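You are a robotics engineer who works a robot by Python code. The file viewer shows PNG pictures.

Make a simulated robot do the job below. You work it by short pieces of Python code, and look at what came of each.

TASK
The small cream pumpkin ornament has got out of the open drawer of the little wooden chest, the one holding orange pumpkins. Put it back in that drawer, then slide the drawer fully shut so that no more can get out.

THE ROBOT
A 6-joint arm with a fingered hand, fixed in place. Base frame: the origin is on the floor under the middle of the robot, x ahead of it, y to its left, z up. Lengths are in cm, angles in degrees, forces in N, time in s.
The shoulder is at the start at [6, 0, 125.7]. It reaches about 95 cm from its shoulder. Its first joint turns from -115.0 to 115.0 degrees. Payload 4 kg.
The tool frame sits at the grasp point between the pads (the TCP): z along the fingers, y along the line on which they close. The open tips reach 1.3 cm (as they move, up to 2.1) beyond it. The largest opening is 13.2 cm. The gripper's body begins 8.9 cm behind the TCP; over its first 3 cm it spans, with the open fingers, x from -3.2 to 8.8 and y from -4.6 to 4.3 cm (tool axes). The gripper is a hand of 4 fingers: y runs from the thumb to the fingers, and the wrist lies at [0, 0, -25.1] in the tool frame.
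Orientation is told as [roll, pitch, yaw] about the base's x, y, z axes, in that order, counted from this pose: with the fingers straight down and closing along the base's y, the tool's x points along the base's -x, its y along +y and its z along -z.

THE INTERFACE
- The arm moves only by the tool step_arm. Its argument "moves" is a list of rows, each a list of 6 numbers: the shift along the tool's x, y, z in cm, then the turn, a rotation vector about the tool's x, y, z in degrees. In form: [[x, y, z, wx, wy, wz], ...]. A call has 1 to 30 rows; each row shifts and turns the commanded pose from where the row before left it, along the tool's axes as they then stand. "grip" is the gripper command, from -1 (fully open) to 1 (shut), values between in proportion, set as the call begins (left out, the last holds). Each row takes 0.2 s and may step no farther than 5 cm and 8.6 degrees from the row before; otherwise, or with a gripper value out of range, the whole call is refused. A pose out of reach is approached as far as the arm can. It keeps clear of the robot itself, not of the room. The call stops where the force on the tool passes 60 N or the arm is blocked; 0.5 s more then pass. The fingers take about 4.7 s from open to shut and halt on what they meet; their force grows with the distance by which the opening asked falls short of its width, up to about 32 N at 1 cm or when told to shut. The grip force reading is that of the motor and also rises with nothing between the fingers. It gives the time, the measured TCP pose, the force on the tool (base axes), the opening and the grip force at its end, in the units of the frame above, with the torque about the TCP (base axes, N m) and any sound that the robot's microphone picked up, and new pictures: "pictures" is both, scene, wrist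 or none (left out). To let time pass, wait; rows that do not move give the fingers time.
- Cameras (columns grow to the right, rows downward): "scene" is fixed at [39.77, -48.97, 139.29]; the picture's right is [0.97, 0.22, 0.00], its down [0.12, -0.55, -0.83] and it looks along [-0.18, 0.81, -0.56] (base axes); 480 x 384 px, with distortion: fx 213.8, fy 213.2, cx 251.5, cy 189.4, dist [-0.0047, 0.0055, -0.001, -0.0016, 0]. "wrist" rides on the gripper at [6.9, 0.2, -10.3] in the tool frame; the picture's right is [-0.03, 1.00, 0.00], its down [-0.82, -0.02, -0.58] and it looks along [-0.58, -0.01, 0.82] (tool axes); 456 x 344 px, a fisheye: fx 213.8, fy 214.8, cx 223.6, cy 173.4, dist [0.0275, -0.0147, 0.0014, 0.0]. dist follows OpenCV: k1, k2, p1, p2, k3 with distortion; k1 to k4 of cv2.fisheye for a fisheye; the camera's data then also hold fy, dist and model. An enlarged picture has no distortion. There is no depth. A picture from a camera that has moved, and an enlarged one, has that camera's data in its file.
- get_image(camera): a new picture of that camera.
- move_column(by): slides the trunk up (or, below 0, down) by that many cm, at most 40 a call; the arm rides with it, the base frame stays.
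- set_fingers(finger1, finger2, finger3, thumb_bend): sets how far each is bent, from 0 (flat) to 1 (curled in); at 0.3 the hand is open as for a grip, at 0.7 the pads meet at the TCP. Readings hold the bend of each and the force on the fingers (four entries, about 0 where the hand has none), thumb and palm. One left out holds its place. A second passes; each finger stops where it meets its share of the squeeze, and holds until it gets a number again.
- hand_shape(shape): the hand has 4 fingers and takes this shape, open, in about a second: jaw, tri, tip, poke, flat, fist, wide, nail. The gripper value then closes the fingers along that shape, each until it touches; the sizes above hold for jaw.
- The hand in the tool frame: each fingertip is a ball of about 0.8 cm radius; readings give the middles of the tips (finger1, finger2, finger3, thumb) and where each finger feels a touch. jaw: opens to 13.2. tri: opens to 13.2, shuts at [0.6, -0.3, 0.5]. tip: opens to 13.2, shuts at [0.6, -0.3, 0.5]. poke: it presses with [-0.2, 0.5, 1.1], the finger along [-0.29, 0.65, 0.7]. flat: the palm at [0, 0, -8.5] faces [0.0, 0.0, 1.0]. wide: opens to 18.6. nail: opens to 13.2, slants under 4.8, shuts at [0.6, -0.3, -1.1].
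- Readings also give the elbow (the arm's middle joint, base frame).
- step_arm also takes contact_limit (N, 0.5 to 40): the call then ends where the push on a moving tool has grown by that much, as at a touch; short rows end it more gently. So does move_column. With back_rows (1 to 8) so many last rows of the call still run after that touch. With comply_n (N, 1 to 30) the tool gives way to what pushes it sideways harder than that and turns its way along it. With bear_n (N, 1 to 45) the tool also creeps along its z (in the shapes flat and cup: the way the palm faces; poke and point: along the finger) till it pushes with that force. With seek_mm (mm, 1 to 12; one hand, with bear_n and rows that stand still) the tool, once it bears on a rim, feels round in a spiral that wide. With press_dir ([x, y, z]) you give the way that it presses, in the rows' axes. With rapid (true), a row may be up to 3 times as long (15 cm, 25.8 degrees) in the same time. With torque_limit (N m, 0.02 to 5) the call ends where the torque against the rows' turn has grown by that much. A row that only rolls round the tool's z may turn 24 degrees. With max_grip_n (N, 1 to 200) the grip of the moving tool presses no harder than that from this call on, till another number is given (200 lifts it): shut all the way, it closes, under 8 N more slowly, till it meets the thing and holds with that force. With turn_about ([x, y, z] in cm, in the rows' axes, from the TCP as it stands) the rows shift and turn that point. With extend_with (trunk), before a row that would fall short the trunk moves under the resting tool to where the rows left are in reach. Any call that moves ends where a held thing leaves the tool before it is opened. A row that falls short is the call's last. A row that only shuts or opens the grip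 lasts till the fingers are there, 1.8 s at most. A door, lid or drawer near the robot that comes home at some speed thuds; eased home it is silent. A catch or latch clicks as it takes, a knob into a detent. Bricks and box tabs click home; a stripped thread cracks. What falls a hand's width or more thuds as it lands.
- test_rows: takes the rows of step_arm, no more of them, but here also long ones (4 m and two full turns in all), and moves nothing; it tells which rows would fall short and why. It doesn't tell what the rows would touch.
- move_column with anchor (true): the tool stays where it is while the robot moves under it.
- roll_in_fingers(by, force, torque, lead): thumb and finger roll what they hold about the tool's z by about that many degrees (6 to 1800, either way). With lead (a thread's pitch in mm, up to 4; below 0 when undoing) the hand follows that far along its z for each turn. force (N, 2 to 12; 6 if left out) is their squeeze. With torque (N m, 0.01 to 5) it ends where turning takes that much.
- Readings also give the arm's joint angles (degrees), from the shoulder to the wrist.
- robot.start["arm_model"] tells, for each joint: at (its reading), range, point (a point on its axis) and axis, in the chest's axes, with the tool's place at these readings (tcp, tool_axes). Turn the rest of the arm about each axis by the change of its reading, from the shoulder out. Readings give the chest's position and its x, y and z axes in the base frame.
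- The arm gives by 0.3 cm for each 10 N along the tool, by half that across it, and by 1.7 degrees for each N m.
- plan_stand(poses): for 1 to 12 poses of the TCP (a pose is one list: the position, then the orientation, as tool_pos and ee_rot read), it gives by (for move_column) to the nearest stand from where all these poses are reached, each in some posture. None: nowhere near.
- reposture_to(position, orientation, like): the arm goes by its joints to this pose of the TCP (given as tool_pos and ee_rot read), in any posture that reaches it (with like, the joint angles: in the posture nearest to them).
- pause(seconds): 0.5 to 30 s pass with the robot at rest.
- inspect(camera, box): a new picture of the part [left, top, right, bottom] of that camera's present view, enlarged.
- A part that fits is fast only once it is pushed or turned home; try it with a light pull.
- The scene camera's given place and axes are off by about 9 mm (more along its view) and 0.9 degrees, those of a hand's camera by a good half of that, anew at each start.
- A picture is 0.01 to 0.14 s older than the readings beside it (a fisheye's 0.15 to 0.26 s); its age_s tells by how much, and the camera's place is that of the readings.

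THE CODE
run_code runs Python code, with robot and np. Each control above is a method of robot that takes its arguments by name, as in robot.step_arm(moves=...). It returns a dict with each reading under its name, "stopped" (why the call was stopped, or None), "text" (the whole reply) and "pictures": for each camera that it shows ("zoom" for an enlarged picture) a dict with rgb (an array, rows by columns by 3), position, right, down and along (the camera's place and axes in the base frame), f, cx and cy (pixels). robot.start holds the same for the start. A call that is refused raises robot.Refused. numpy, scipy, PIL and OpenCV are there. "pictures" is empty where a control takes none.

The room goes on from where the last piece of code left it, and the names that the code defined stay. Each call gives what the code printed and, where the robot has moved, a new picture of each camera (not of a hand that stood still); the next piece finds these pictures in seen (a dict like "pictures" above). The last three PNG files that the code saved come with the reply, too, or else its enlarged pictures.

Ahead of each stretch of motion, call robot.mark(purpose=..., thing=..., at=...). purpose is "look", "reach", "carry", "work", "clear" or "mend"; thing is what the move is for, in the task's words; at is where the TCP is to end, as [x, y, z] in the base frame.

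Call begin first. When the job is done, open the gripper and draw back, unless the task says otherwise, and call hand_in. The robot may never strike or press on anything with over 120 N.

Request:
begin()

```text
The code runs in /workdir/runs/start0.
t: 0.0
tool_pos: [-8.68, 47.65, 114.27]
ee_rot: [0.1, 0.1, 0.0]
contact_force: [-1.0, 0.3, -0.2]
ft_torque: [0.02, -0.02, -0.02]
gripper_width: 13.17
grip_force: 0.0
shape: jaw
bend: [0.3, 0.3, 0.3, 0.3]
finger forces: [0.0, 0.1, 0.0, 0.0, 0.0, 0.0]
fingertips: [[1.77, 7.44, 0.47], [-1.64, 7.41, 0.48], [-1.77, -7.32, 0.44], [1.78, -7.33, 0.45]]
joint angles: [-107.1, 33.4, 0.0, 97.3, 0.0, 49.3, 17.1]
elbow: [-1.23, 23.61, 156.14]
trunk travel left (down, up): [-96.4, 2.6]
chest position: [-0.04, -0.04, 125.69]
chest axes: [[1.0, -0.0002, 0.0], [0.0002, 1.0, 0.0], [0.0, 0.0, 1.0]]
at 0 s; pictures: scene, wrist
```

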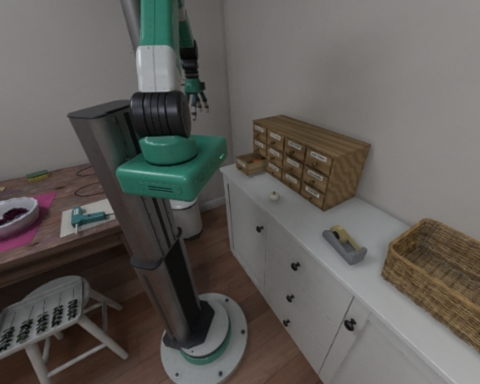

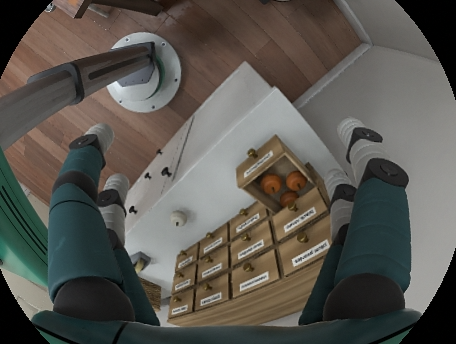

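```python
print(robot.start.keys())
print(robot.start['arm_model'])
for k,v in robot.start['pictures'].items():
    print(k,{a:b for a,b in v.items() if a!='rgb'})
from PIL import Image
s1=robot.inspect(camera='scene',box=[225,130,325,210])
w1=robot.inspect(camera='wrist',box=[225,125,335,225])
w2=robot.inspect(camera='wrist',box=[145,180,225,250])
for r in (s1,w1,w2):
    print(r['text']); print({a:(b if a!='rgb' else b.shape) for a,b in r['pictures']['zoom'].items()})
```

```text
dict_keys(['stopped', 'text', 't', 'tool_pos', 'ee_rot', 'contact_force', 'ft_torque', 'gripper_width', 'grip_force', 'shape', 'bend', 'finger forces', 'fingertips', 'joint angles', 'elbow', 'trunk travel left (down, up)', 'chest position', 'chest axes', 'pictures', 'arm_model'])
{'at': [-107.07, 33.44, 0.0, 97.3, -0.01, 49.26, 17.09], 'range': [[-112.0, 112.0], [-18.0, 155.0], [0.0, 0.0], [2.0, 147.0], [-164.0, 164.0], [-115.0, 115.0], [-172.0, 172.0]], 'point': [[6.0, 0.0, -10.0], [6.0, 0.0, 0.0], [4.11, 6.16, 9.76], [-1.22, 23.51, 30.48], [-4.07, 32.79, 27.03], [-8.61, 47.57, 13.71], [-8.61, 47.57, 6.71]], 'axis': [[0.0, 0.0, -1.0], [-0.9559, -0.2936, 0.0], [0.0, 0.0, 0.0], [-0.9559, -0.2936, 0.0], [-0.2224, 0.7242, -0.6527], [-0.9559, -0.2938, -0.0002], [0.0002, 0.0, -1.0]], 'slides': [False, False, False, False, False, False, False], 'tcp': [-8.61, 47.57, -11.43], 'tool_axes': [[-1.0, 0.0002, -0.0002], [0.0002, 1.0, 0.0], [0.0002, 0.0, -1.0]]}
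scene {'position': array([ 39.77, -48.97, 139.29]), 'right': array([0.975 , 0.2222, 0.    ]), 'down': array([ 0.1245, -0.5466, -0.8281]), 'along': array([-0.184 ,  0.8074, -0.5606]), 'f': 213.8, 'cx': 251.5, 'cy': 189.4, 'fy': 213.2, 'dist': array([-0.0047,  0.0055, -0.001 , -0.0016,  0.    ]), 'model': 'radial', 'age_s': 0.068}
wrist {'position': array([-15.56,  47.87, 124.77]), 'right': array([2.660e-02, 9.997e-01, 4.000e-04]), 'down': array([ 0.8155, -0.022 ,  0.5783]), 'along': array([ 0.5781, -0.015 , -0.8158]), 'f': 213.8, 'cx': 223.6, 'cy': 173.4, 'fy': 214.8, 'dist': array([ 0.0275, -0.0147,  0.0014,  0.    ]), 'model': 'fisheye', 'age_s': 0.246}
4.78 times; it has an f, cx and cy of its own
{'position': array([ 39.77, -48.97, 139.29]), 'right': array([0.975 , 0.2222, 0.    ]), 'down': array([ 0.1245, -0.5466, -0.8281]), 'along': array([-0.184 ,  0.8074, -0.5606]), 'f': 1021.4, 'cx': 127.2, 'cy': 284.7, 'age_s': 0.068, 'rgb': (384, 480, 3)}
3.71 times; it has an f, cx and cy of its own
{'position': array([-15.56,  47.87, 124.77]), 'right': array([2.660e-02, 9.997e-01, 4.000e-04]), 'down': array([ 0.8155, -0.022 ,  0.5783]), 'along': array([ 0.5781, -0.015 , -0.8158]), 'f': 793.5, 'cx': -5.4, 'cy': 220.9, 'age_s': 0.246, 'rgb': (456, 456, 3)}
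5.24 times; it has an f, cx and cy of its own
{'position': array([-15.56,  47.87, 124.77]), 'right': array([2.660e-02, 9.997e-01, 4.000e-04]), 'down': array([ 0.8155, -0.022 ,  0.5783]), 'along': array([ 0.5781, -0.015 , -0.8158]), 'f': 1119.8, 'cx': 448.4, 'cy': -6.9, 'age_s': 0.246, 'rgb': (456, 456, 3)}
at 0 s; pictures: 002_zoom.png, 003_zoom.png, 004_zoom.png
```

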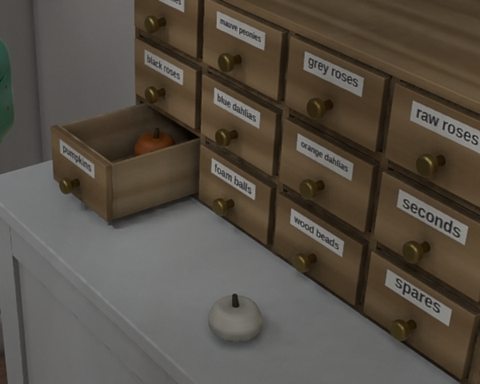

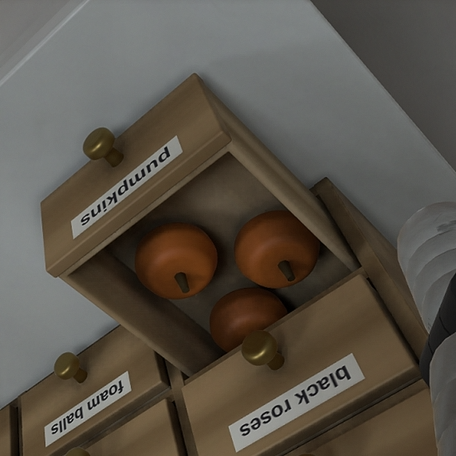

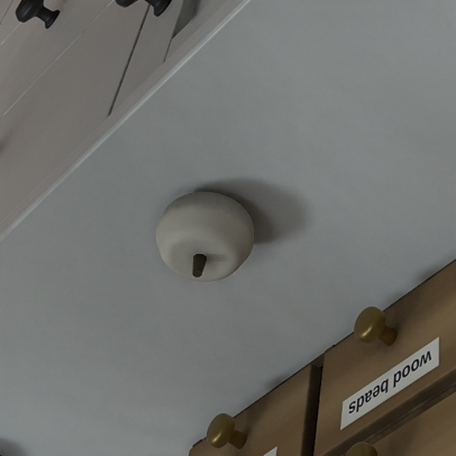

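```python
import cv2
def ray(p,u,v):
    fy=p.get('fy',p['f'])
    if p.get('model')=='fisheye':
        K=np.array([[p['f'],0,p['cx']],[0,fy,p['cy']],[0,0,1]])
        x,y=cv2.fisheye.undistortPoints(np.array([[[u,v]]],float),K,np.array(p['dist'],float))[0,0]
    elif p.get('model')=='radial':
        K=np.array([[p['f'],0,p['cx']],[0,fy,p['cy']],[0,0,1]])
        x,y=cv2.undistortPoints(np.array([[[u,v]]],float),K,np.array(p['dist'],float))[0,0]
    else:
        x=(u-p['cx'])/p['f']; y=(v-p['cy'])/fy
    d=x*np.array(p['right'])+y*np.array(p['down'])+np.array(p['along'])
    return np.array(p['position'],float),d/np.linalg.norm(d)
def tri(*rs):
    A=np.zeros((3,3));b=np.zeros(3)
    for o,d in rs:
        M=np.eye(3)-np.outer(d,d);A+=M;b+=M@o
    X=np.linalg.solve(A,b)
    return X,[round(float(np.linalg.norm(np.cross(X-o,d))),2) for o,d in rs]
def onz(r,z):
    o,d=r; return o+d*(z-o[2])/d[2]
def proj(p,X):
    v=np.array(X,float)-p['position']; c=np.array([v@p['right'],v@p['down'],v@p['along']])
    fy=p.get('fy',p['f']);K=np.array([[p['f'],0,p['cx']],[0,fy,p['cy']],[0,0,1]])
    if p.get('model')=='fisheye':
        return cv2.fisheye.projectPoints(c.reshape(1,1,3),np.zeros(3),np.zeros(3),K,np.array(p['dist'],float))[0][0,0]
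    if p.get('model')=='radial':
        return cv2.projectPoints(c.reshape(1,1,3),np.zeros(3),np.zeros(3),K,np.array(p['dist'],float))[0][0,0]
    return np.array([p['cx']+p['f']*c[0]/c[2],p['cy']+fy*c[1]/c[2]])
S1=s1['pictures']['zoom'];W1=w1['pictures']['zoom'];W2=w2['pictures']['zoom']
np.set_printoptions(precision=2,suppress=True)
pts={'stem top':((S1,235,294),(W2,197,274)),
'pump ctr':((S1,235.5,319),(W2,205,236)),
'knob pumpkins':((S1,66,186),(W1,98,143)),
'knob black roses':((S1,151,95),(W1,259,348)),
'knob foam':((S1,220,207),(W1,67,365)),
'knob wood beads':((S1,302,263),(W2,369,324)),
'knob spares':((S1,400,329),(W2,221,430)),
'front top far':((S1,52,125),(W1,231,139)),
'front top near':((S1,107,166),(W1,47,271)),
'front bot near':((S1,107,223),(W1,41,203)),
'front bot far':((S1,54,181),(W1,195,72)),
'orange stem':((S1,157,128),(W1,290,278)),
}
for k,v in pts.items():
    print(k,*tri(*[ray(*a) for a in v]))
def big(r,name,s=2):
    Image.fromarray(r['pictures']['zoom']['rgb']).resize((r['pictures']['zoom']['rgb'].shape[1]*s,r['pictures']['zoom']['rgb'].shape[0]*s),Image.LANCZOS).save(name)
s2=robot.inspect(camera='scene',box=[225,135,305,199]); big(s2,'s2.png')
s3=robot.inspect(camera='scene',box=[210,100,380,236]); big(s3,'s3.png')
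w3=robot.inspect(camera='wrist',box=[150,110,350,330]); big(w3,'w3.png')
```

```text
stem top [32.05 32.68 83.36] [0.26, 0.26]
pump ctr [32.26 32.59 80.44] [0.22, 0.22]
knob pumpkins [ 9.18 53.58 81.29] [0.25, 0.25]
knob black roses [17.74 62.34 90.37] [0.67, 0.67]
knob foam [27.87 52.01 81.87] [0.43, 0.43]
knob wood beads [37.88 41.65 82.2 ] [0.34, 0.34]
knob spares [47.73 31.61 82.54] [0.27, 0.27]
front top far [ 6.02 60.07 86.12] [0.59, 0.59]
front top near [15.12 50.14 86.45] [0.33, 0.33]
front bot near [15.06 50.12 79.04] [0.33, 0.33]
front bot far [ 5.83 59.81 78.33] [0.32, 0.32]
orange stem [17.73 66.11 84.19] [0.53, 0.53]
at 0 s; pictures: s2.png, s3.png, w3.png
```

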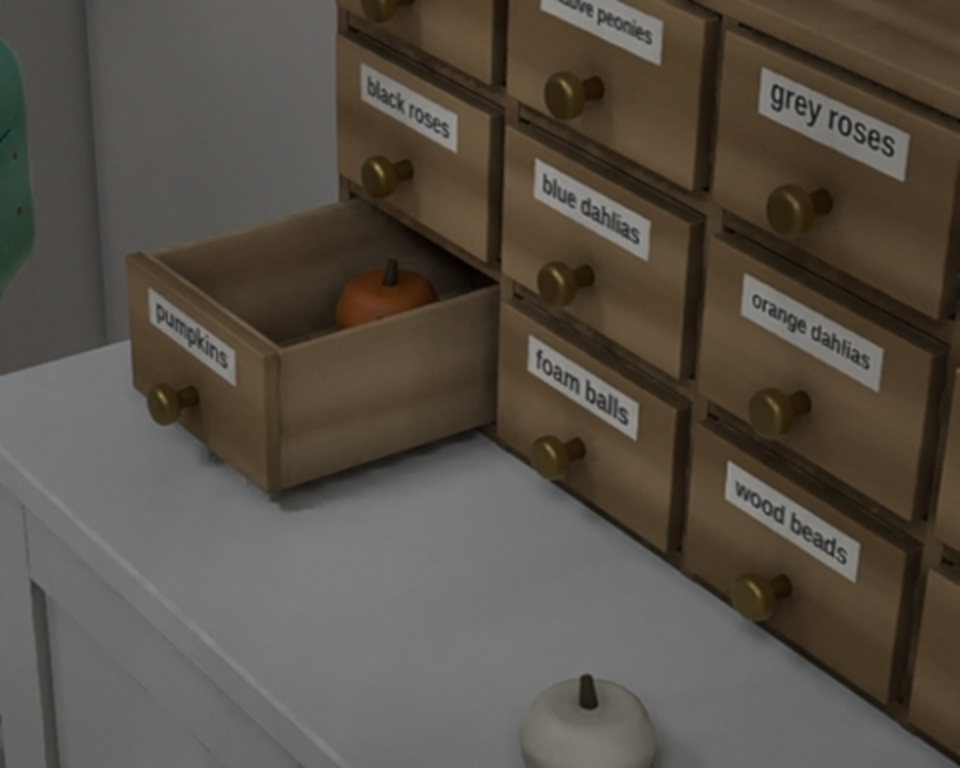

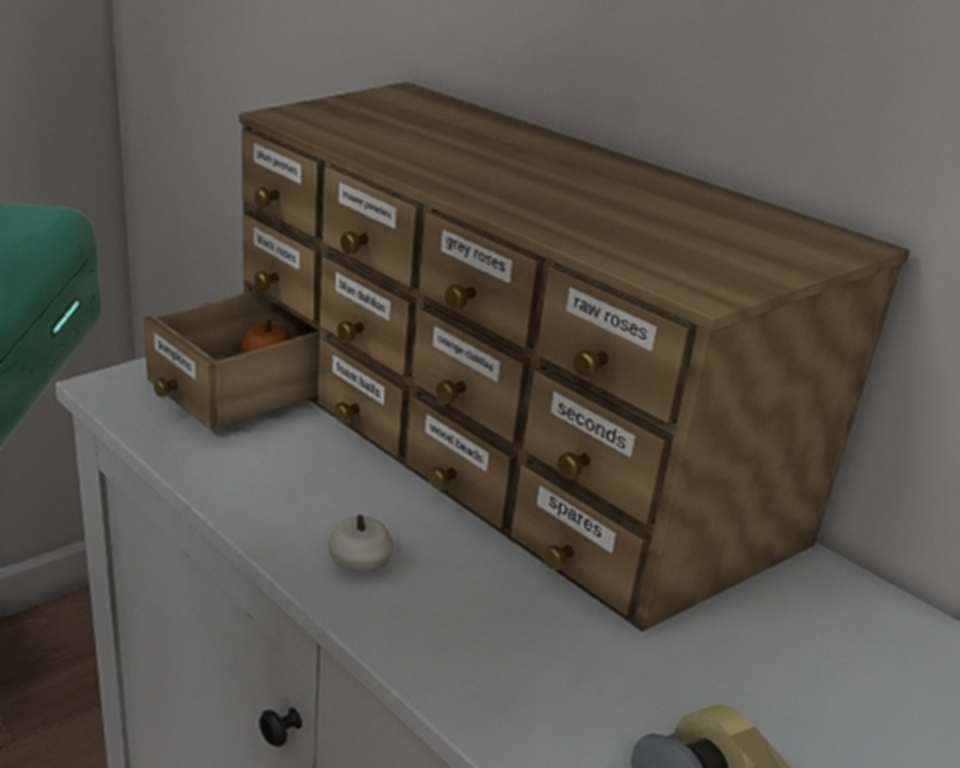

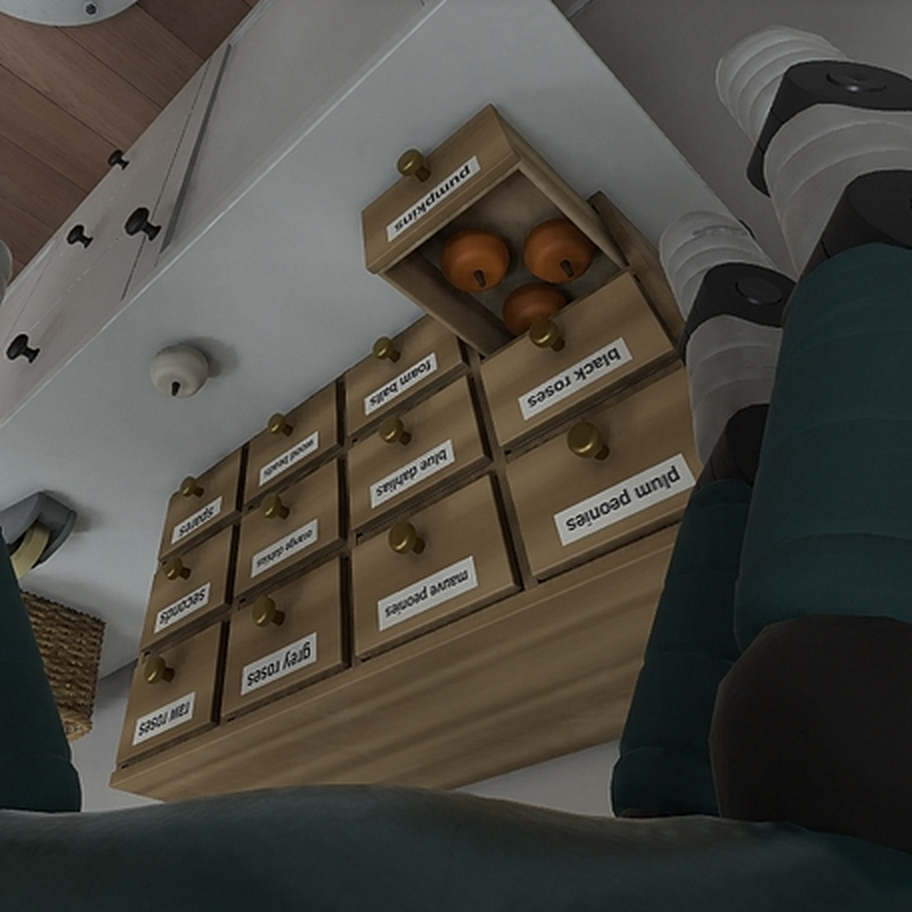

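```python
w4=robot.inspect(camera='wrist',box=[232,130,322,220]); 
def big(r,name,s=2,g=0.7):
    a=r['pictures']['zoom']['rgb'] if 'pictures' in r else r['rgb']
    a=(255*(a/255.)**g).astype(np.uint8)
    Image.fromarray(a).resize((a.shape[1]*s,a.shape[0]*s),Image.LANCZOS).save(name)
big(w4,'w4.png')
s4=robot.inspect(camera='scene',box=[255,180,295,212]); big(s4,'s4.png')
s5=robot.inspect(camera='scene',box=[120,0,280,128]); big(s5,'s5.png')
th=np.radians(44.2);n=np.array([np.cos(th),np.sin(th),0]);l=np.array([-np.sin(th),np.cos(th),0])
ab=lambda X:np.array([X@n,X@l,X[2]])
for k,(u,v) in {'o1':(176,260),'o2':(277,249),'o3':(250,323)}.items():
    X=onz(ray(W1,u,v),81.3);print(k,X,ab(X))
for k,(u,v) in {'in front far':(229,151),'in front near':(66,277),'far back':(353,269),'near back':(190,376)}.items():
    X=onz(ray(W1,u,v),85.8);print(k,X,ab(X))
print({a:b for a,b in s4['pictures']['zoom'].items() if a!='rgb'})
```

```text
o1 [18.92 59.6  81.3 ] [55.11 29.54 81.3 ]
o2 [18.14 66.46 81.3 ] [59.34 35.   81.3 ]
o3 [25.   65.69 81.3 ] [63.72 29.67 81.3 ]
in front far [ 7.56 60.56 85.8 ] [47.64 38.15 85.8 ]
in front near [16.53 51.56 85.8 ] [47.8  25.44 85.8 ]
far back [16.37 69.6  85.8 ] [60.26 38.48 85.8 ]
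near back [25.71 60.45 85.8 ] [60.57 25.42 85.8 ]
{'position': array([ 39.77, -48.97, 139.29]), 'right': array([0.97, 0.22, 0.  ]), 'down': array([ 0.12, -0.55, -0.83]), 'along': array([-0.18,  0.81, -0.56]), 'f': 2557.4, 'cx': -41.4, 'cy': 112.6, 'age_s': 0.068}
at 0 s; pictures: w4.png, s4.png, s5.png
```

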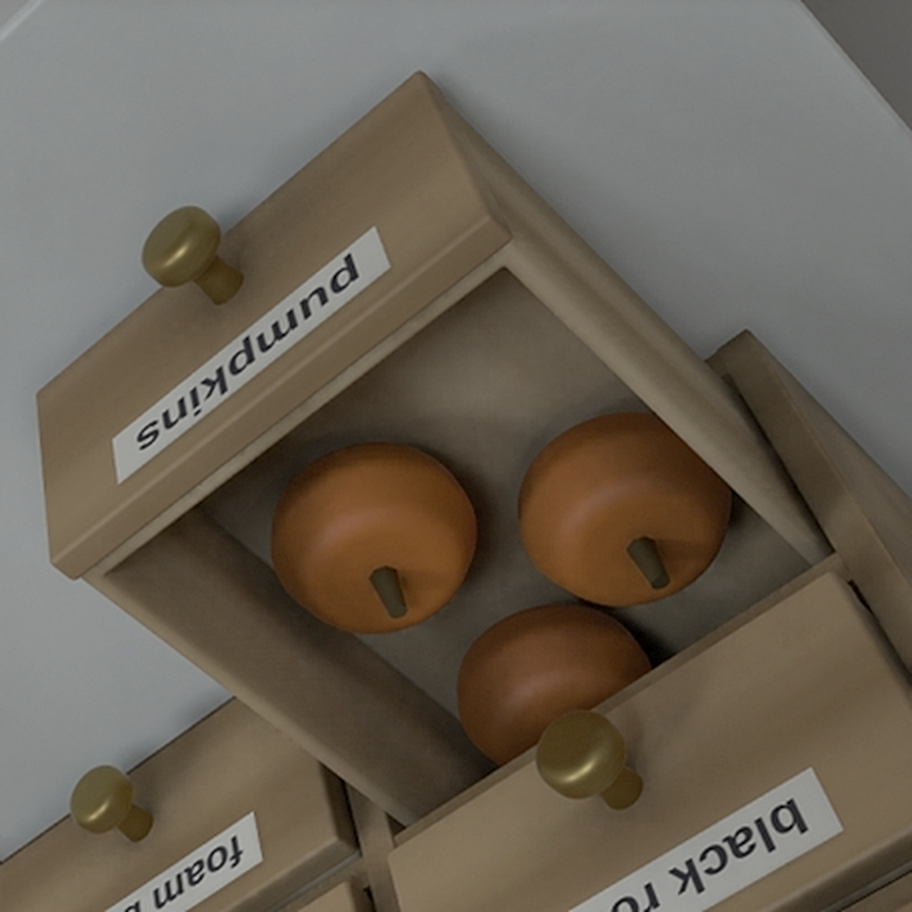

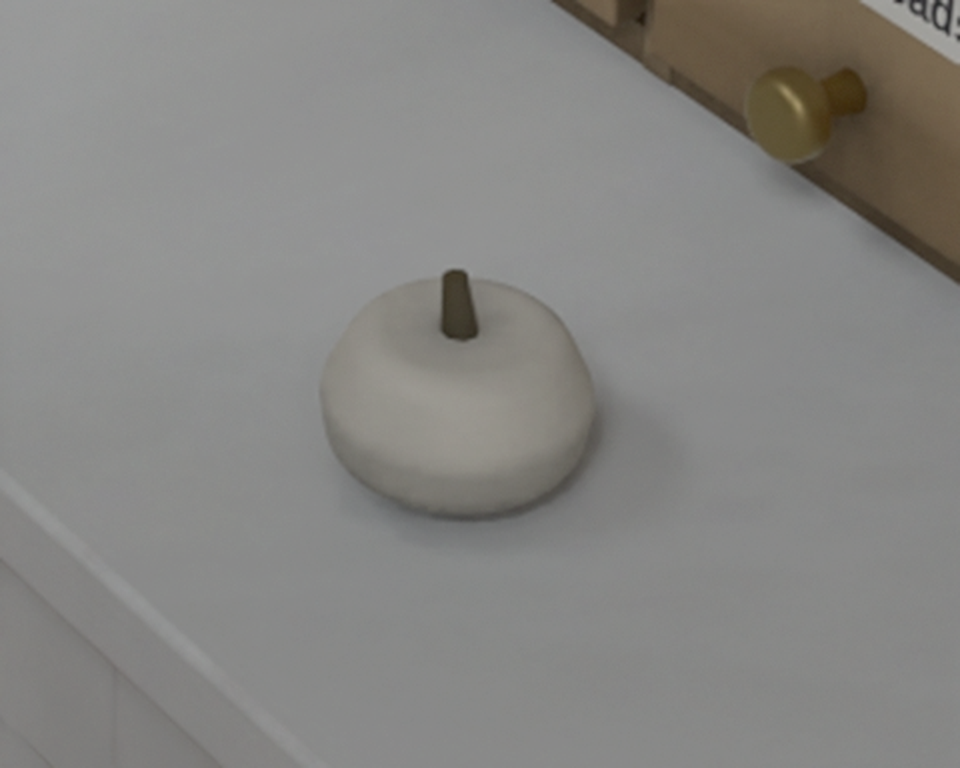

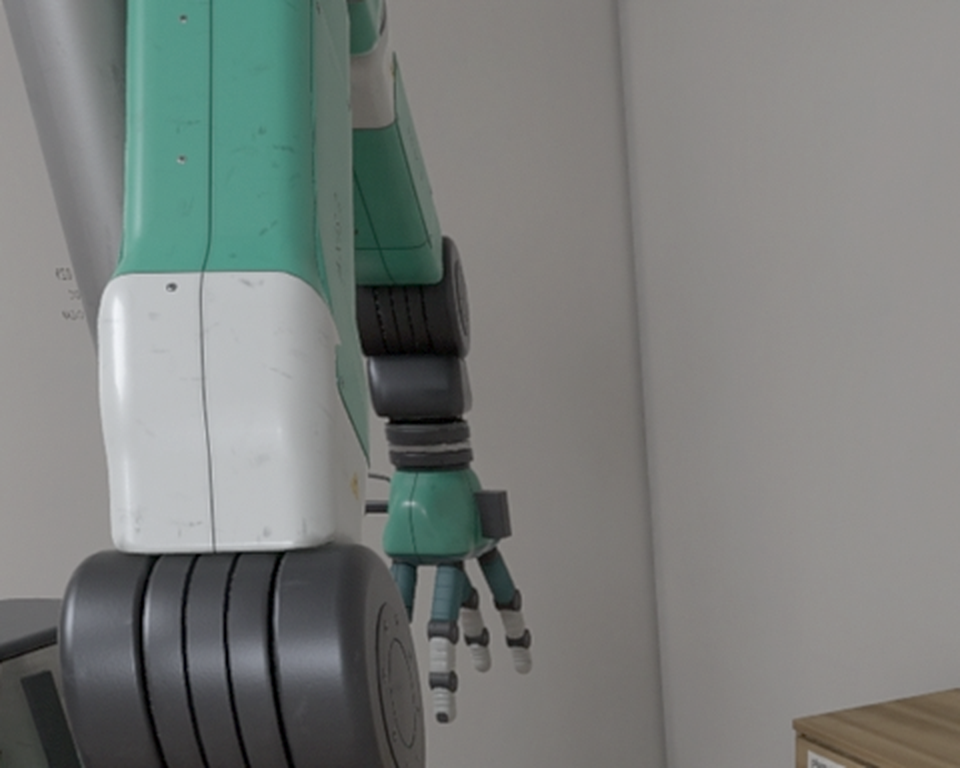

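```python
from scipy.spatial.transform import Rotation as Rot, Slerp
R0=np.diag([-1.,1,-1])
def Rof(e): return Rot.from_euler('xyz',e,degrees=True).as_matrix()@R0
def xyz(a,b,z): return a*n+b*l+np.array([0,0,z])
cur=robot.start
def rows_from(poses,st=None):
    st=st or cur
    p=np.array(st['tool_pos'],float);R=Rof(st['ee_rot']);rows=[]
    for q,Q in poses:
        rows.append([float(x) for x in np.r_[R.T@(q-p),Rot.from_matrix(R.T@Q).as_rotvec(degrees=True)]]);p,R=q,Q
    return rows
def line(q,e,N,ease=True):
    p=np.array(cur['tool_pos'],float);sl=Slerp([0,1],Rot.from_matrix([Rof(cur['ee_rot']),Rof(e)]))
    t=np.arange(1,N+1)/N
    if ease: t=0.5*t+0.5*(3*t*t-2*t**3)
    return rows_from([(p+(np.array(q)-p)*s,sl(min(s,1)).as_matrix()) for s in t])
def go(rows,**k):
    global cur
    cur=robot.step_arm(moves=rows,**k);print(cur['text']);return cur
pre=np.array([32.1,32.6,91.])
print(robot.test_rows(moves=rows_from([(pre,Rof([0,0,44.2])),(pre-[0,0,10.5],Rof([0,0,44.2])),(xyz(50.5,33,92),Rof([0,0,44.2])),(xyz(50.5,33,82),Rof([0,0,44.2])),(xyz(39,32,83),Rof([0,-35,44.2])),(xyz(57,32,83),Rof([0,-35,44.2]))]))['text'])
p0=np.array(cur['tool_pos']);mid=p0+(pre-p0)*0.42
print(mid,ab(mid))
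robot.mark(purpose='reach',thing='cream pumpkin ornament',at=[32.1,32.6,80.8])
go(line(mid,[0,0,44.2*0.42],7),grip=-0.4)
WB0=robot.get_image(camera='wrist')['pictures']['wrist']
c=proj(WB0,xyz(53,32,84));print(c)
wb=robot.inspect(camera='wrist',box=[int(c[0]-65),int(c[1]-65),int(c[0]+65),int(c[1]+65)]);big(wb,'wb.png');WB=wb['pictures']['zoom']
c=proj(WB0,[35,37,82]);print(c)
wb2=robot.inspect(camera='wrist',box=[int(c[0]-50),int(c[1]-50),int(c[0]+50),int(c[1]+50)]);big(wb2,'wb2.png');WB2=wb2['pictures']['zoom']
```

```text
every row is in reach
fingertips at the last pose, as now bent (base frame): [[12.7, 67.0, 81.6], [14.8, 69.1, 83.6], [25.1, 58.5, 83.7], [23.0, 56.4, 81.6]]
[  8.45  41.33 104.5 ] [ 34.87  23.74 104.5 ]
t: 2.0
tool_pos: [8.4, 41.12, 104.52]
ee_rot: [-0.2, 0.1, 18.5]
contact_force: [-0.1, 0.3, 0.3]
ft_torque: [0.0, 0.02, 0.02]
gripper_width: 9.02
grip_force: 0.1
shape: jaw
bend: [0.42, 0.42, 0.42, 0.43]
finger forces: [0.1, 0.0, 0.0, 0.1, 0.1, 0.0]
fingertips: [[1.82, 5.42, 0.47], [-1.79, 5.4, 0.47], [-1.81, -5.43, 0.47], [1.82, -5.37, 0.44]]
joint angles: [-86.7, 35.2, 0.0, 120.4, -0.3, 24.7, -21.6]
elbow: [7.55, 25.5, 155.4]
joints allow a turn about the tool's z of: [190.0, -150.0]
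trunk travel left (down, up): [-96.4, 2.6]
chest position: [-0.05, -0.03, 125.69]
chest axes: [[1.0, 0.0, 0.0001], [0.0, 1.0, -0.0001], [-0.0001, 0.0001, 1.0]]
[310.68 161.28]
[168.39 202.47]
at 2 s; pictures: scene, wrist, wb.png, wb2.png
```

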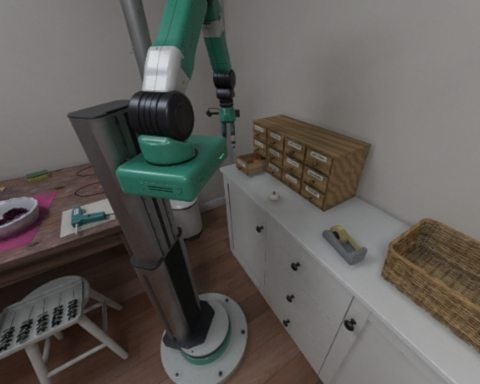

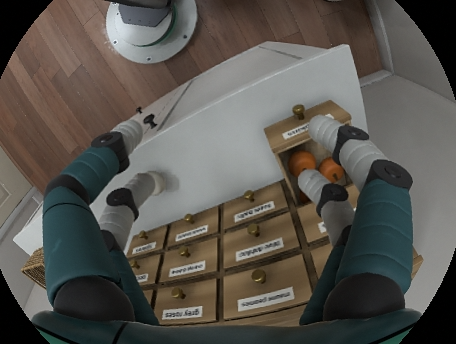

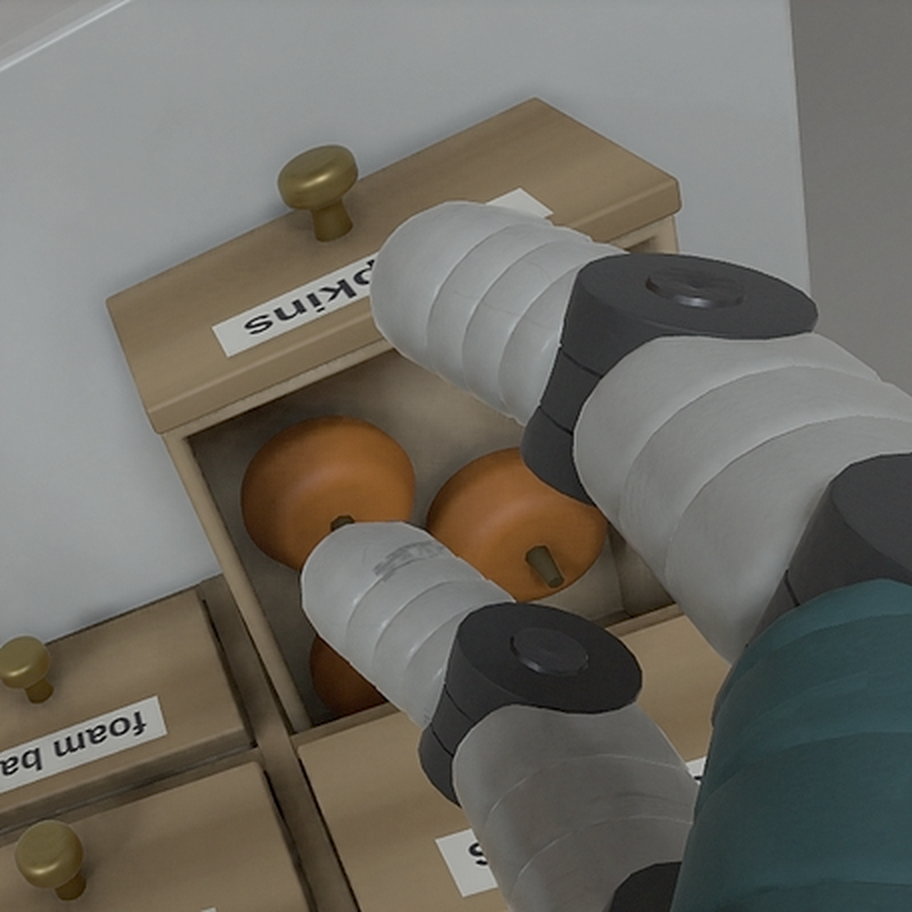

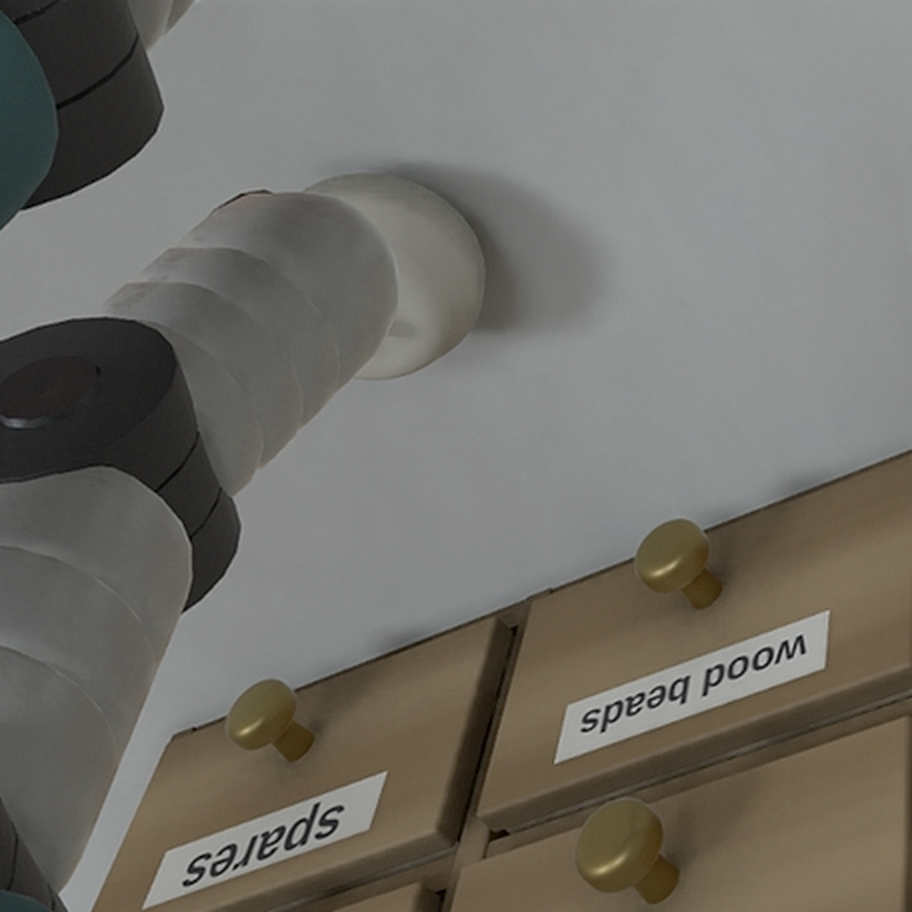

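```python
stB=cur
go(line([31.9,32.4,89.5],[0,0,44.2],9))
stC=cur
WC0=robot.get_image(camera='wrist')['pictures']['wrist']
c=proj(WC0,[32.2,32.6,81]);print(c)
wc=robot.inspect(camera='wrist',box=[int(c[0]-50),int(c[1]-50),int(c[0]+50),int(c[1]+50)]);big(wc,'wc.png');WC=wc['pictures']['zoom']
c=proj(WC0,[37.9,41.6,85]);print(c)
wc2=robot.inspect(camera='wrist',box=[int(c[0]-65),int(c[1]-65),int(c[0]+65),int(c[1]+65)]);big(wc2,'wc2.png');WC2=wc2['pictures']['zoom']
big(WC0,'wc0.png')
```

```text
t: 4.4
tool_pos: [32.5, 32.7, 89.63]
ee_rot: [0.2, 0.1, 44.3]
contact_force: [0.1, -0.5, -0.7]
ft_torque: [0.0, 0.0, 0.03]
gripper_width: 9.02
grip_force: 0.1
shape: jaw
bend: [0.42, 0.42, 0.42, 0.43]
finger forces: [0.1, 0.1, 0.0, 0.0, 0.0, 0.0]
fingertips: [[1.82, 5.42, 0.47], [-1.79, 5.4, 0.47], [-1.81, -5.43, 0.47], [1.82, -5.37, 0.44]]
joint angles: [-51.0, 56.8, 0.0, 116.0, 0.8, 7.2, -84.0]
elbow: [27.63, 27.14, 143.87]
joints allow a turn about the tool's z of: [260.0, -90.0]
trunk travel left (down, up): [-96.4, 2.6]
chest position: [-0.08, -0.04, 125.69]
chest axes: [[1.0, 0.0, 0.0004], [0.0, 1.0, 0.0], [-0.0004, 0.0, 1.0]]
[223.26 113.18]
[249.25 222.94]
at 4 s; pictures: scene, wrist, wc.png, wc2.png, wc0.png
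```

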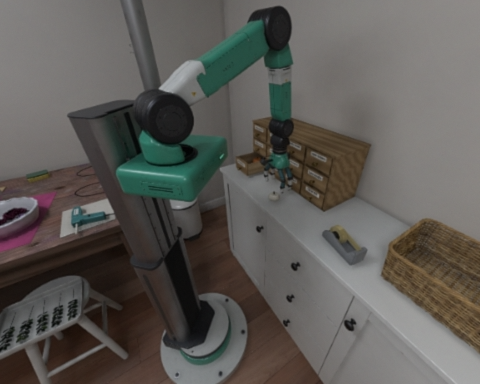

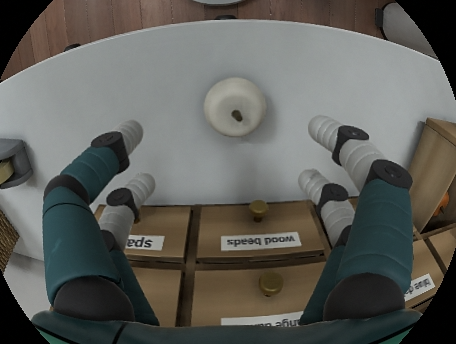

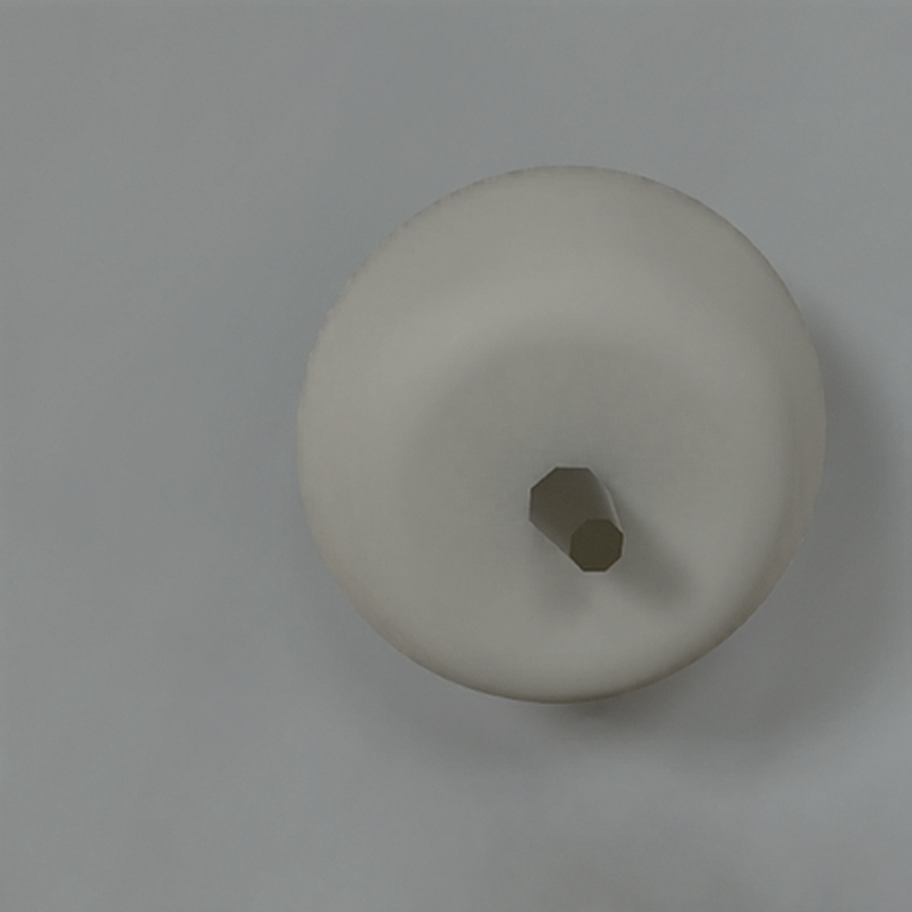

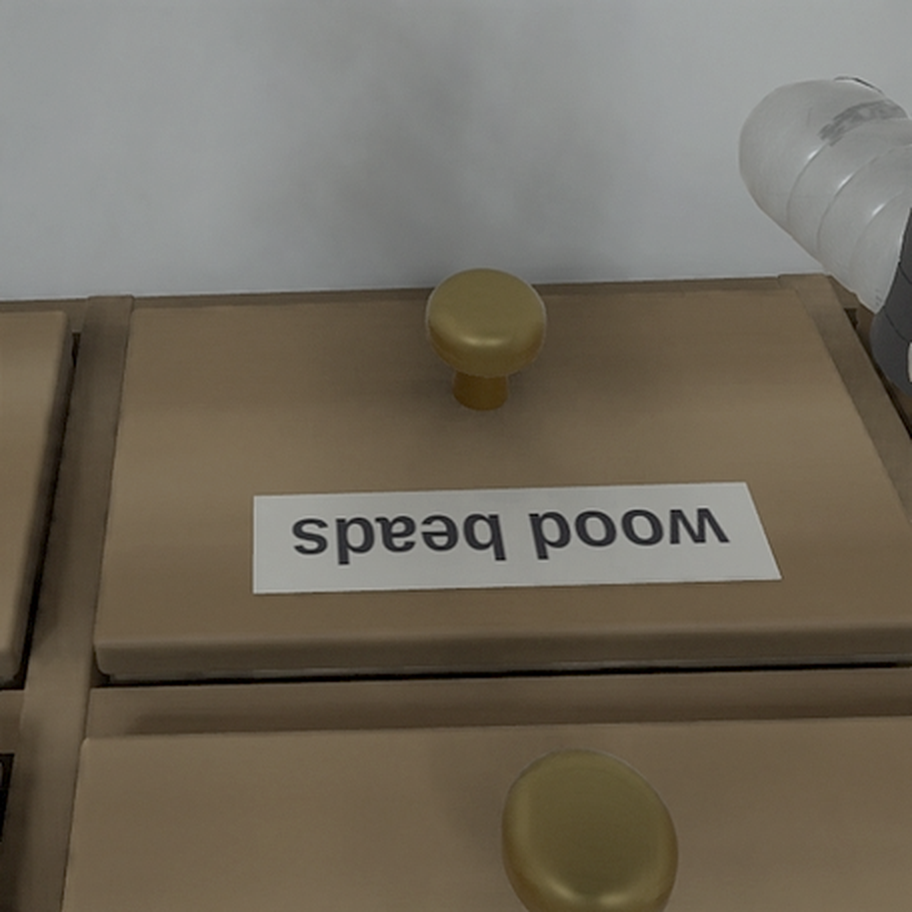

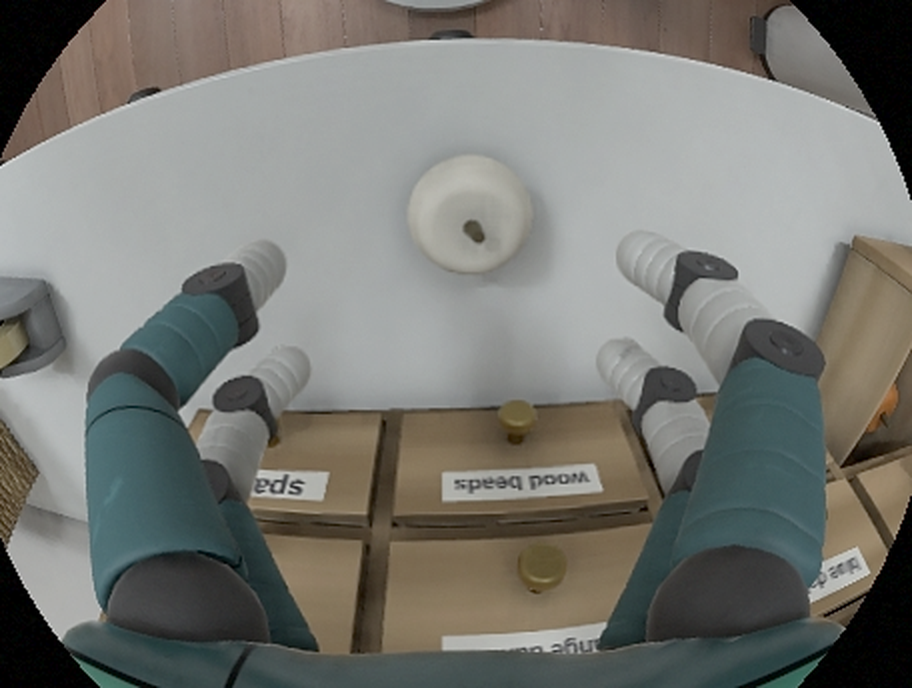

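```python
for p in (WB0,WB,WB2,WC0,WC,WC2,seen['wrist']): print(p['position'],np.round(p['along']*100,2),np.round(p['right']*100,2))
W4=w4['pictures']['zoom'];W3=w3['pictures']['zoom'];S2=s2['pictures']['zoom'];S4=s4['pictures']['zoom'];S3=s3['pictures']['zoom']
h=lambda p,u,v:(p,(u-.5)/2,(v-.5)/2)
obs={
'stem top':[h(S4,455,273),(W2,197,274),h(WC,596,545)],
'pump ctr':[h(S4,458,400),(W2,205,236),h(WC,561,434)],
'knob pumpkins':[h(S2,165,403),h(W4,182,246),h(WB,318,178)],
'knob foam':[h(S2,550,457),h(W4,102,799),h(WB,24,662)],
'knob dahl':[h(S2,557,284),h(WB,49,854),h(W3,391,429)],
'knob wood':[h(S4,789,115),(W2,369,324),h(WB2,673,555),h(WC2,486,322)],
'knob odahl':[h(S2,772,413),h(WB2,620,845),h(WC2,590,838),h(W3,272,505)],
'knob spares':[(S1,400,329),(W2,221,430),h(WB2,262,715)],
'knob black':[h(S2,379,176),h(W4,581,753)],
'lab1':[h(W4,112,437),h(WB,212,324),h(S2,236,385)],
'lab2':[h(W4,118,484),h(WB,227,357),h(S2,236,349)],
'lab3':[h(W4,376,226),h(WB,521,188),h(S2,150,321)],
'lab4':[h(W4,389,269),h(WB,553,213),h(S2,149,289)],
'wl1':[h(WC2,254,496),h(WB2,569,704),(W2,343,402),h(S2,857,582)],
'wl2':[h(WC2,253,593),h(WB2,555,763),(W2,340,430),h(S2,860,545)],
'wl3':[h(WC2,746,482),h(WB2,829,611),(W2,439,337),h(S2,725,497)],
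'wl4':[h(WC2,781,578),h(WB2,826,669),(W2,439,365),h(S2,727,462)],
'in front near':[h(W4,104,573),h(WB,186,437)],
'in front far':[h(W4,505,266),h(WB,657,236)],
'front bot near':[h(W4,38,396),h(WB,106,301),h(S2,270,495)],
'front bot far':[h(W4,420,70),h(WB,536,97),h(S2,134,387)],
'o1':[h(W4,374,538),h(WB,328,497)],
'o2':[h(W4,625,508),h(WB,517,525)],
'o2 stem':[h(W4,659,582),h(WB,554,581),h(S2,392,262)],
}
from scipy.optimize import least_squares
def adj(p,x):
    sc=abs(p['position'][1]+48.97)<.1
    d=x[6:12] if sc else x[:6]
    C=np.array([p['right'],p['down'],p['along']]).T
    C2=C@Rot.from_rotvec(d[3:],degrees=True).as_matrix()
    q=dict(p);q['position']=p['position']+C@d[:3];q['right'],q['down'],q['along']=C2.T
    return q
def solve(extra=None):
    def res(x):
        r=[x[:3]/.3,x[3:6]/.3,x[6:9]/.7,x[9:12]/.55]
        for k,v in obs.items():
            rs=[ray(adj(p,x),u,w) for p,u,w in v]
            X,_=tri(*rs)
            for o,d in rs: r.append(np.cross(X-o,d)/(0.2 if k in('pump ctr','o1','o2') else 0.1))
        if extra: r.append(extra(x))
        return np.concatenate(r)
    return least_squares(res,np.zeros(12),diff_step=None).x
xc=solve();print(xc)
P={}
for k,v in obs.items():
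    X,e=tri(*[ray(adj(p,xc),u,w) for p,u,w in v]);P[k]=X;print(k,X,ab(X),e)
q=adj(WC,xc);print('diam',528/2/WC['f']*((P['pump ctr']-q['position'])@q['along']))
sc=robot.inspect(camera='scene',box=[235,140,325,212]);big(sc,'sc.png');SC=sc['pictures']['zoom']
for t in cur['fingertips']:
    X=np.array(cur['tool_pos'])+Rof(cur['ee_rot'])@np.array(t)
    print(proj(adj(WC0,xc),X)*2,proj(WC0,X)*2,proj(adj(SC,xc),X)*2)
```

```text
[  1.85  39.4  115.  ] [ 55.27  16.67 -81.66] [-29.28  95.62  -0.31]
[  1.85  39.4  115.  ] [ 55.27  16.67 -81.66] [-29.28  95.62  -0.31]
[  1.85  39.4  115.  ] [ 55.27  16.67 -81.66] [-29.28  95.62  -0.31]
[27.33 28.11 99.94] [ 42.33  39.35 -81.6 ] [-68.01  73.31   0.06]
[27.33 28.11 99.94] [ 42.33  39.35 -81.6 ] [-68.01  73.31   0.06]
[27.33 28.11 99.94] [ 42.33  39.35 -81.6 ] [-68.01  73.31   0.06]
[27.33 28.11 99.94] [ 42.33  39.35 -81.6 ] [-68.01  73.31   0.06]
[-0.03  0.04  0.2  -0.01 -0.17 -0.16  0.01 -0.26 -0.87  0.81 -0.5   0.47]
stem top [30.91 33.03 84.63] [45.19  2.13 84.63] [0.02, 0.07, 0.07]
pump ctr [31.07 32.87 81.75] [45.19  1.9  81.75] [0.04, 0.13, 0.16]
knob pumpkins [ 8.08 53.25 83.72] [42.92 32.54 83.72] [0.02, 0.01, 0.02]
knob foam [26.59 51.89 83.65] [55.24 18.66 83.65] [0.02, 0.06, 0.07]
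knob dahl [26.58 51.85 92.22] [55.2  18.65 92.22] [0.03, 0.04, 0.06]
knob wood [36.67 41.88 83.56] [55.49  4.46 83.56] [0.01, 0.06, 0.07, 0.04]
knob odahl [36.67 41.99 92.13] [55.56  4.54 92.13] [0.01, 0.04, 0.02, 0.05]
knob spares [46.7  31.96 83.58] [55.76 -9.65 83.58] [0.02, 0.05, 0.03]
knob black [16.58 61.8  92.29] [54.97 32.74 92.29] [0.04, 0.04]
lab1 [12.03 51.54 85.93] [44.56 28.56 85.93] [0.01, 0.04, 0.04]
lab2 [12.09 51.54 87.77] [44.61 28.52 87.77] [0.01, 0.02, 0.03]
lab3 [ 6.36 57.22 85.96] [44.45 36.59 85.96] [0.04, 0.01, 0.04]
lab4 [ 6.41 57.2  87.69] [44.47 36.54 87.69] [0.07, 0.05, 0.07]
wl1 [40.73 40.23 85.79] [57.24  0.45 85.79] [0.06, 0.08, 0.04, 0.04]
wl2 [40.7  40.21 87.61] [57.21  0.45 87.61] [0.08, 0.07, 0.04, 0.05]
wl3 [34.92 45.9  85.86] [57.03  8.56 85.86] [0.05, 0.03, 0.01, 0.04]
wl4 [34.92 45.92 87.62] [57.05  8.57 87.62] [0.04, 0.07, 0.03, 0.07]
in front near [14.19 51.23 88.47] [45.89 26.83 88.47] [0.02, 0.02]
in front far [ 6.03 59.45 88.41] [45.77 38.42 88.41] [0.02, 0.02]
front bot near [13.93 49.99 81.25] [44.84 26.12 81.25] [0.04, 0.06, 0.02]
front bot far [ 4.77 58.95 81.35] [44.51 38.94 81.35] [0.03, 0.03, 0.02]
o1 [17.14 58.76 83.57] [53.26 30.17 83.57] [0.0, 0.0]
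o2 [16.29 65.19 83.57] [57.13 35.38 83.57] [0.01, 0.01]
o2 stem [16.53 65.3  86.3 ] [57.37 35.29 86.3 ] [0.02, 0.04, 0.02]
diam 5.484129305957491
[631.46 269.79] [626.41 271.72] [347.29 422.89]
[608.85 369.37] [604.72 369.74] [414.39 400.92]
[284.73 374.62] [285.02 375.83] [571.94 513.71]
[258.54 277.65] [259.09 280.49] [500.85 538.5 ]
at 4 s; pictures: sc.png
```

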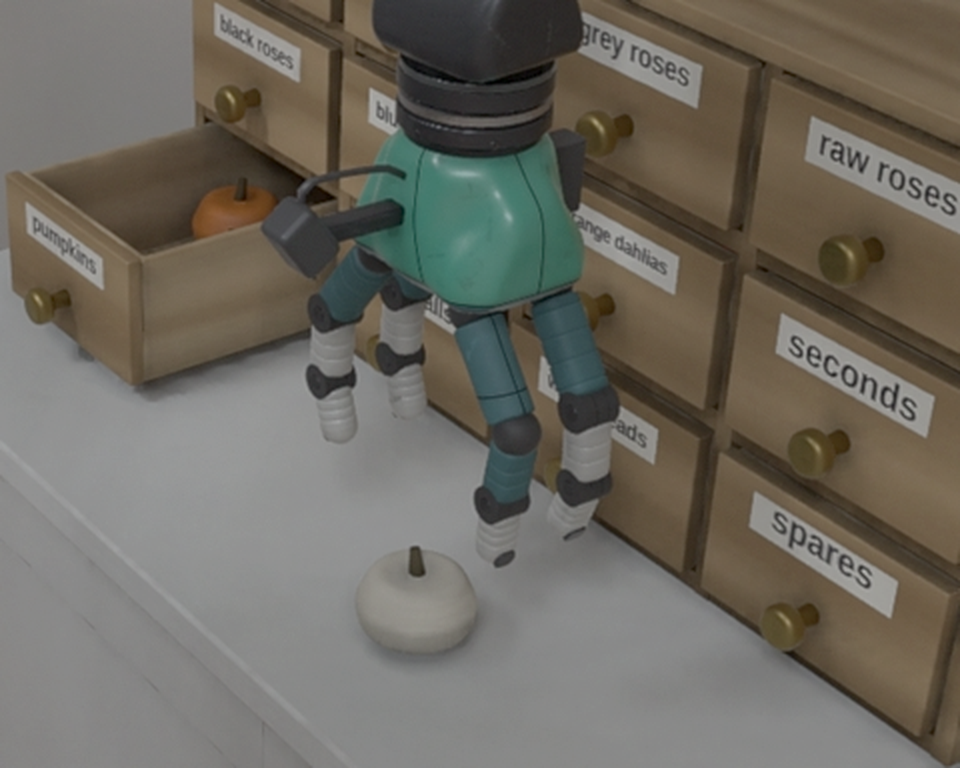

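```python
W0=robot.start['pictures']['wrist']
Rs=Rof(robot.start['ee_rot']);ps=np.array(robot.start['tool_pos'])
Ct=Rs.T@np.array([W0['right'],W0['down'],W0['along']]).T; ct=Rs.T@(W0['position']-ps)
print(ct,Ct)
def toolpose(p):
    C=np.array([p['right'],p['down'],p['along']]).T;R=C@Ct.T;return p['position']-R@ct,R
for p in (WB0,WC0):
    t,R=toolpose(p);print(t,Rot.from_matrix(R@R0).as_euler('xyz',degrees=True))
def tray(p,u,v):
    t,R=toolpose(p);o,d=ray(adj(p,xc),u,v);return R.T@(o-t),R.T@d
def onx(r,x):
    o,d=r;return o+d*(x-o[0])/d[0]
for nm,(u,v),x in [('f1 dip',(707,266),2.7),('f1 pip',(787,344),2.8),('f2 dip',(672,381),-.9),('th dip',(212,277),2.7),('f3 dip',(237,391),-.9),('f1 tip',(641,257),1.8),('f2 tip',(619,361),-1.8),('f3 tip',(289,367),-1.8),('th tip',(261,265),1.8)]:
    print(nm,onx(tray(WC0,u/2,v/2),x))
t,R=toolpose(WC0)
for nm,a,b in [('f1 dip',(707,266),(316,381)),('f1 pip',(787,344),(317,308)),('th dip',(212,277),(484,502)),('f3 dip',(237,391),(567,486)),('f2 dip',(672,381),(386,356)),('f1 tip',(641,257),(340,427)),('f2 tip',(619,361),(409,403)),('f3 tip',(289,367),(567,520)),('th tip',(261,265),(495,545))]:
    X,e=tri(ray(adj(WC0,xc),a[0]/2,a[1]/2),ray(adj(SC,xc),b[0]/2,b[1]/2));print(nm,R.T@(X-t),e)
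big(W0,'w0.png',3)
q=adj(W4,xc);print('o diam',205/2/W4['f']*((P['o1']-q['position'])@q['along']))
print(robot.test_rows(moves=[[0,0,0,0,0,0]])['text'])
```

```text
[  6.9    0.24 -10.49] [[-0.03 -0.81 -0.58]
 [ 1.   -0.02 -0.02]
 [ 0.   -0.58  0.81]]
[  8.44  41.34 104.49] [-0.1   0.18 18.55]
[32.4  32.76 89.44] [ 0.11  0.12 44.38]
f1 dip [ 2.7   6.75 -1.28]
f1 pip [ 2.8   6.67 -4.9 ]
f2 dip [-0.9   6.59 -1.53]
th dip [ 2.7  -5.93 -1.41]
f3 dip [-0.9  -6.26 -1.64]
f1 tip [1.8  5.99 1.18]
f2 tip [-1.8   5.77  0.67]
f3 tip [-1.8  -5.5   0.66]
th tip [ 1.8  -5.78  1.17]
f1 dip [ 2.78  6.48 -1.58] [0.08, 0.08]
f1 pip [ 3.32  5.74 -5.64] [0.05, 0.05]
th dip [ 2.92 -5.58 -1.92] [0.01, 0.01]
f3 dip [-0.82 -6.19 -1.74] [0.01, 0.01]
f2 dip [-1.01  6.58 -1.57] [0.11, 0.11]
f1 tip [1.99 5.66 0.6 ] [0.07, 0.07]
f2 tip [-1.86  5.77  0.66] [0.05, 0.05]
f3 tip [-1.71 -5.45  0.58] [0.02, 0.02]
th tip [ 2.06 -5.45  0.51] [0.02, 0.02]
o diam 5.412468260706517
every row is in reach
fingertips at the last pose, as now bent (base frame): [[27.0, 35.2, 89.1], [29.6, 37.7, 89.1], [37.1, 30.0, 89.1], [34.6, 27.5, 89.1]]
at 4 s; pictures: scene, wrist, w0.png
```

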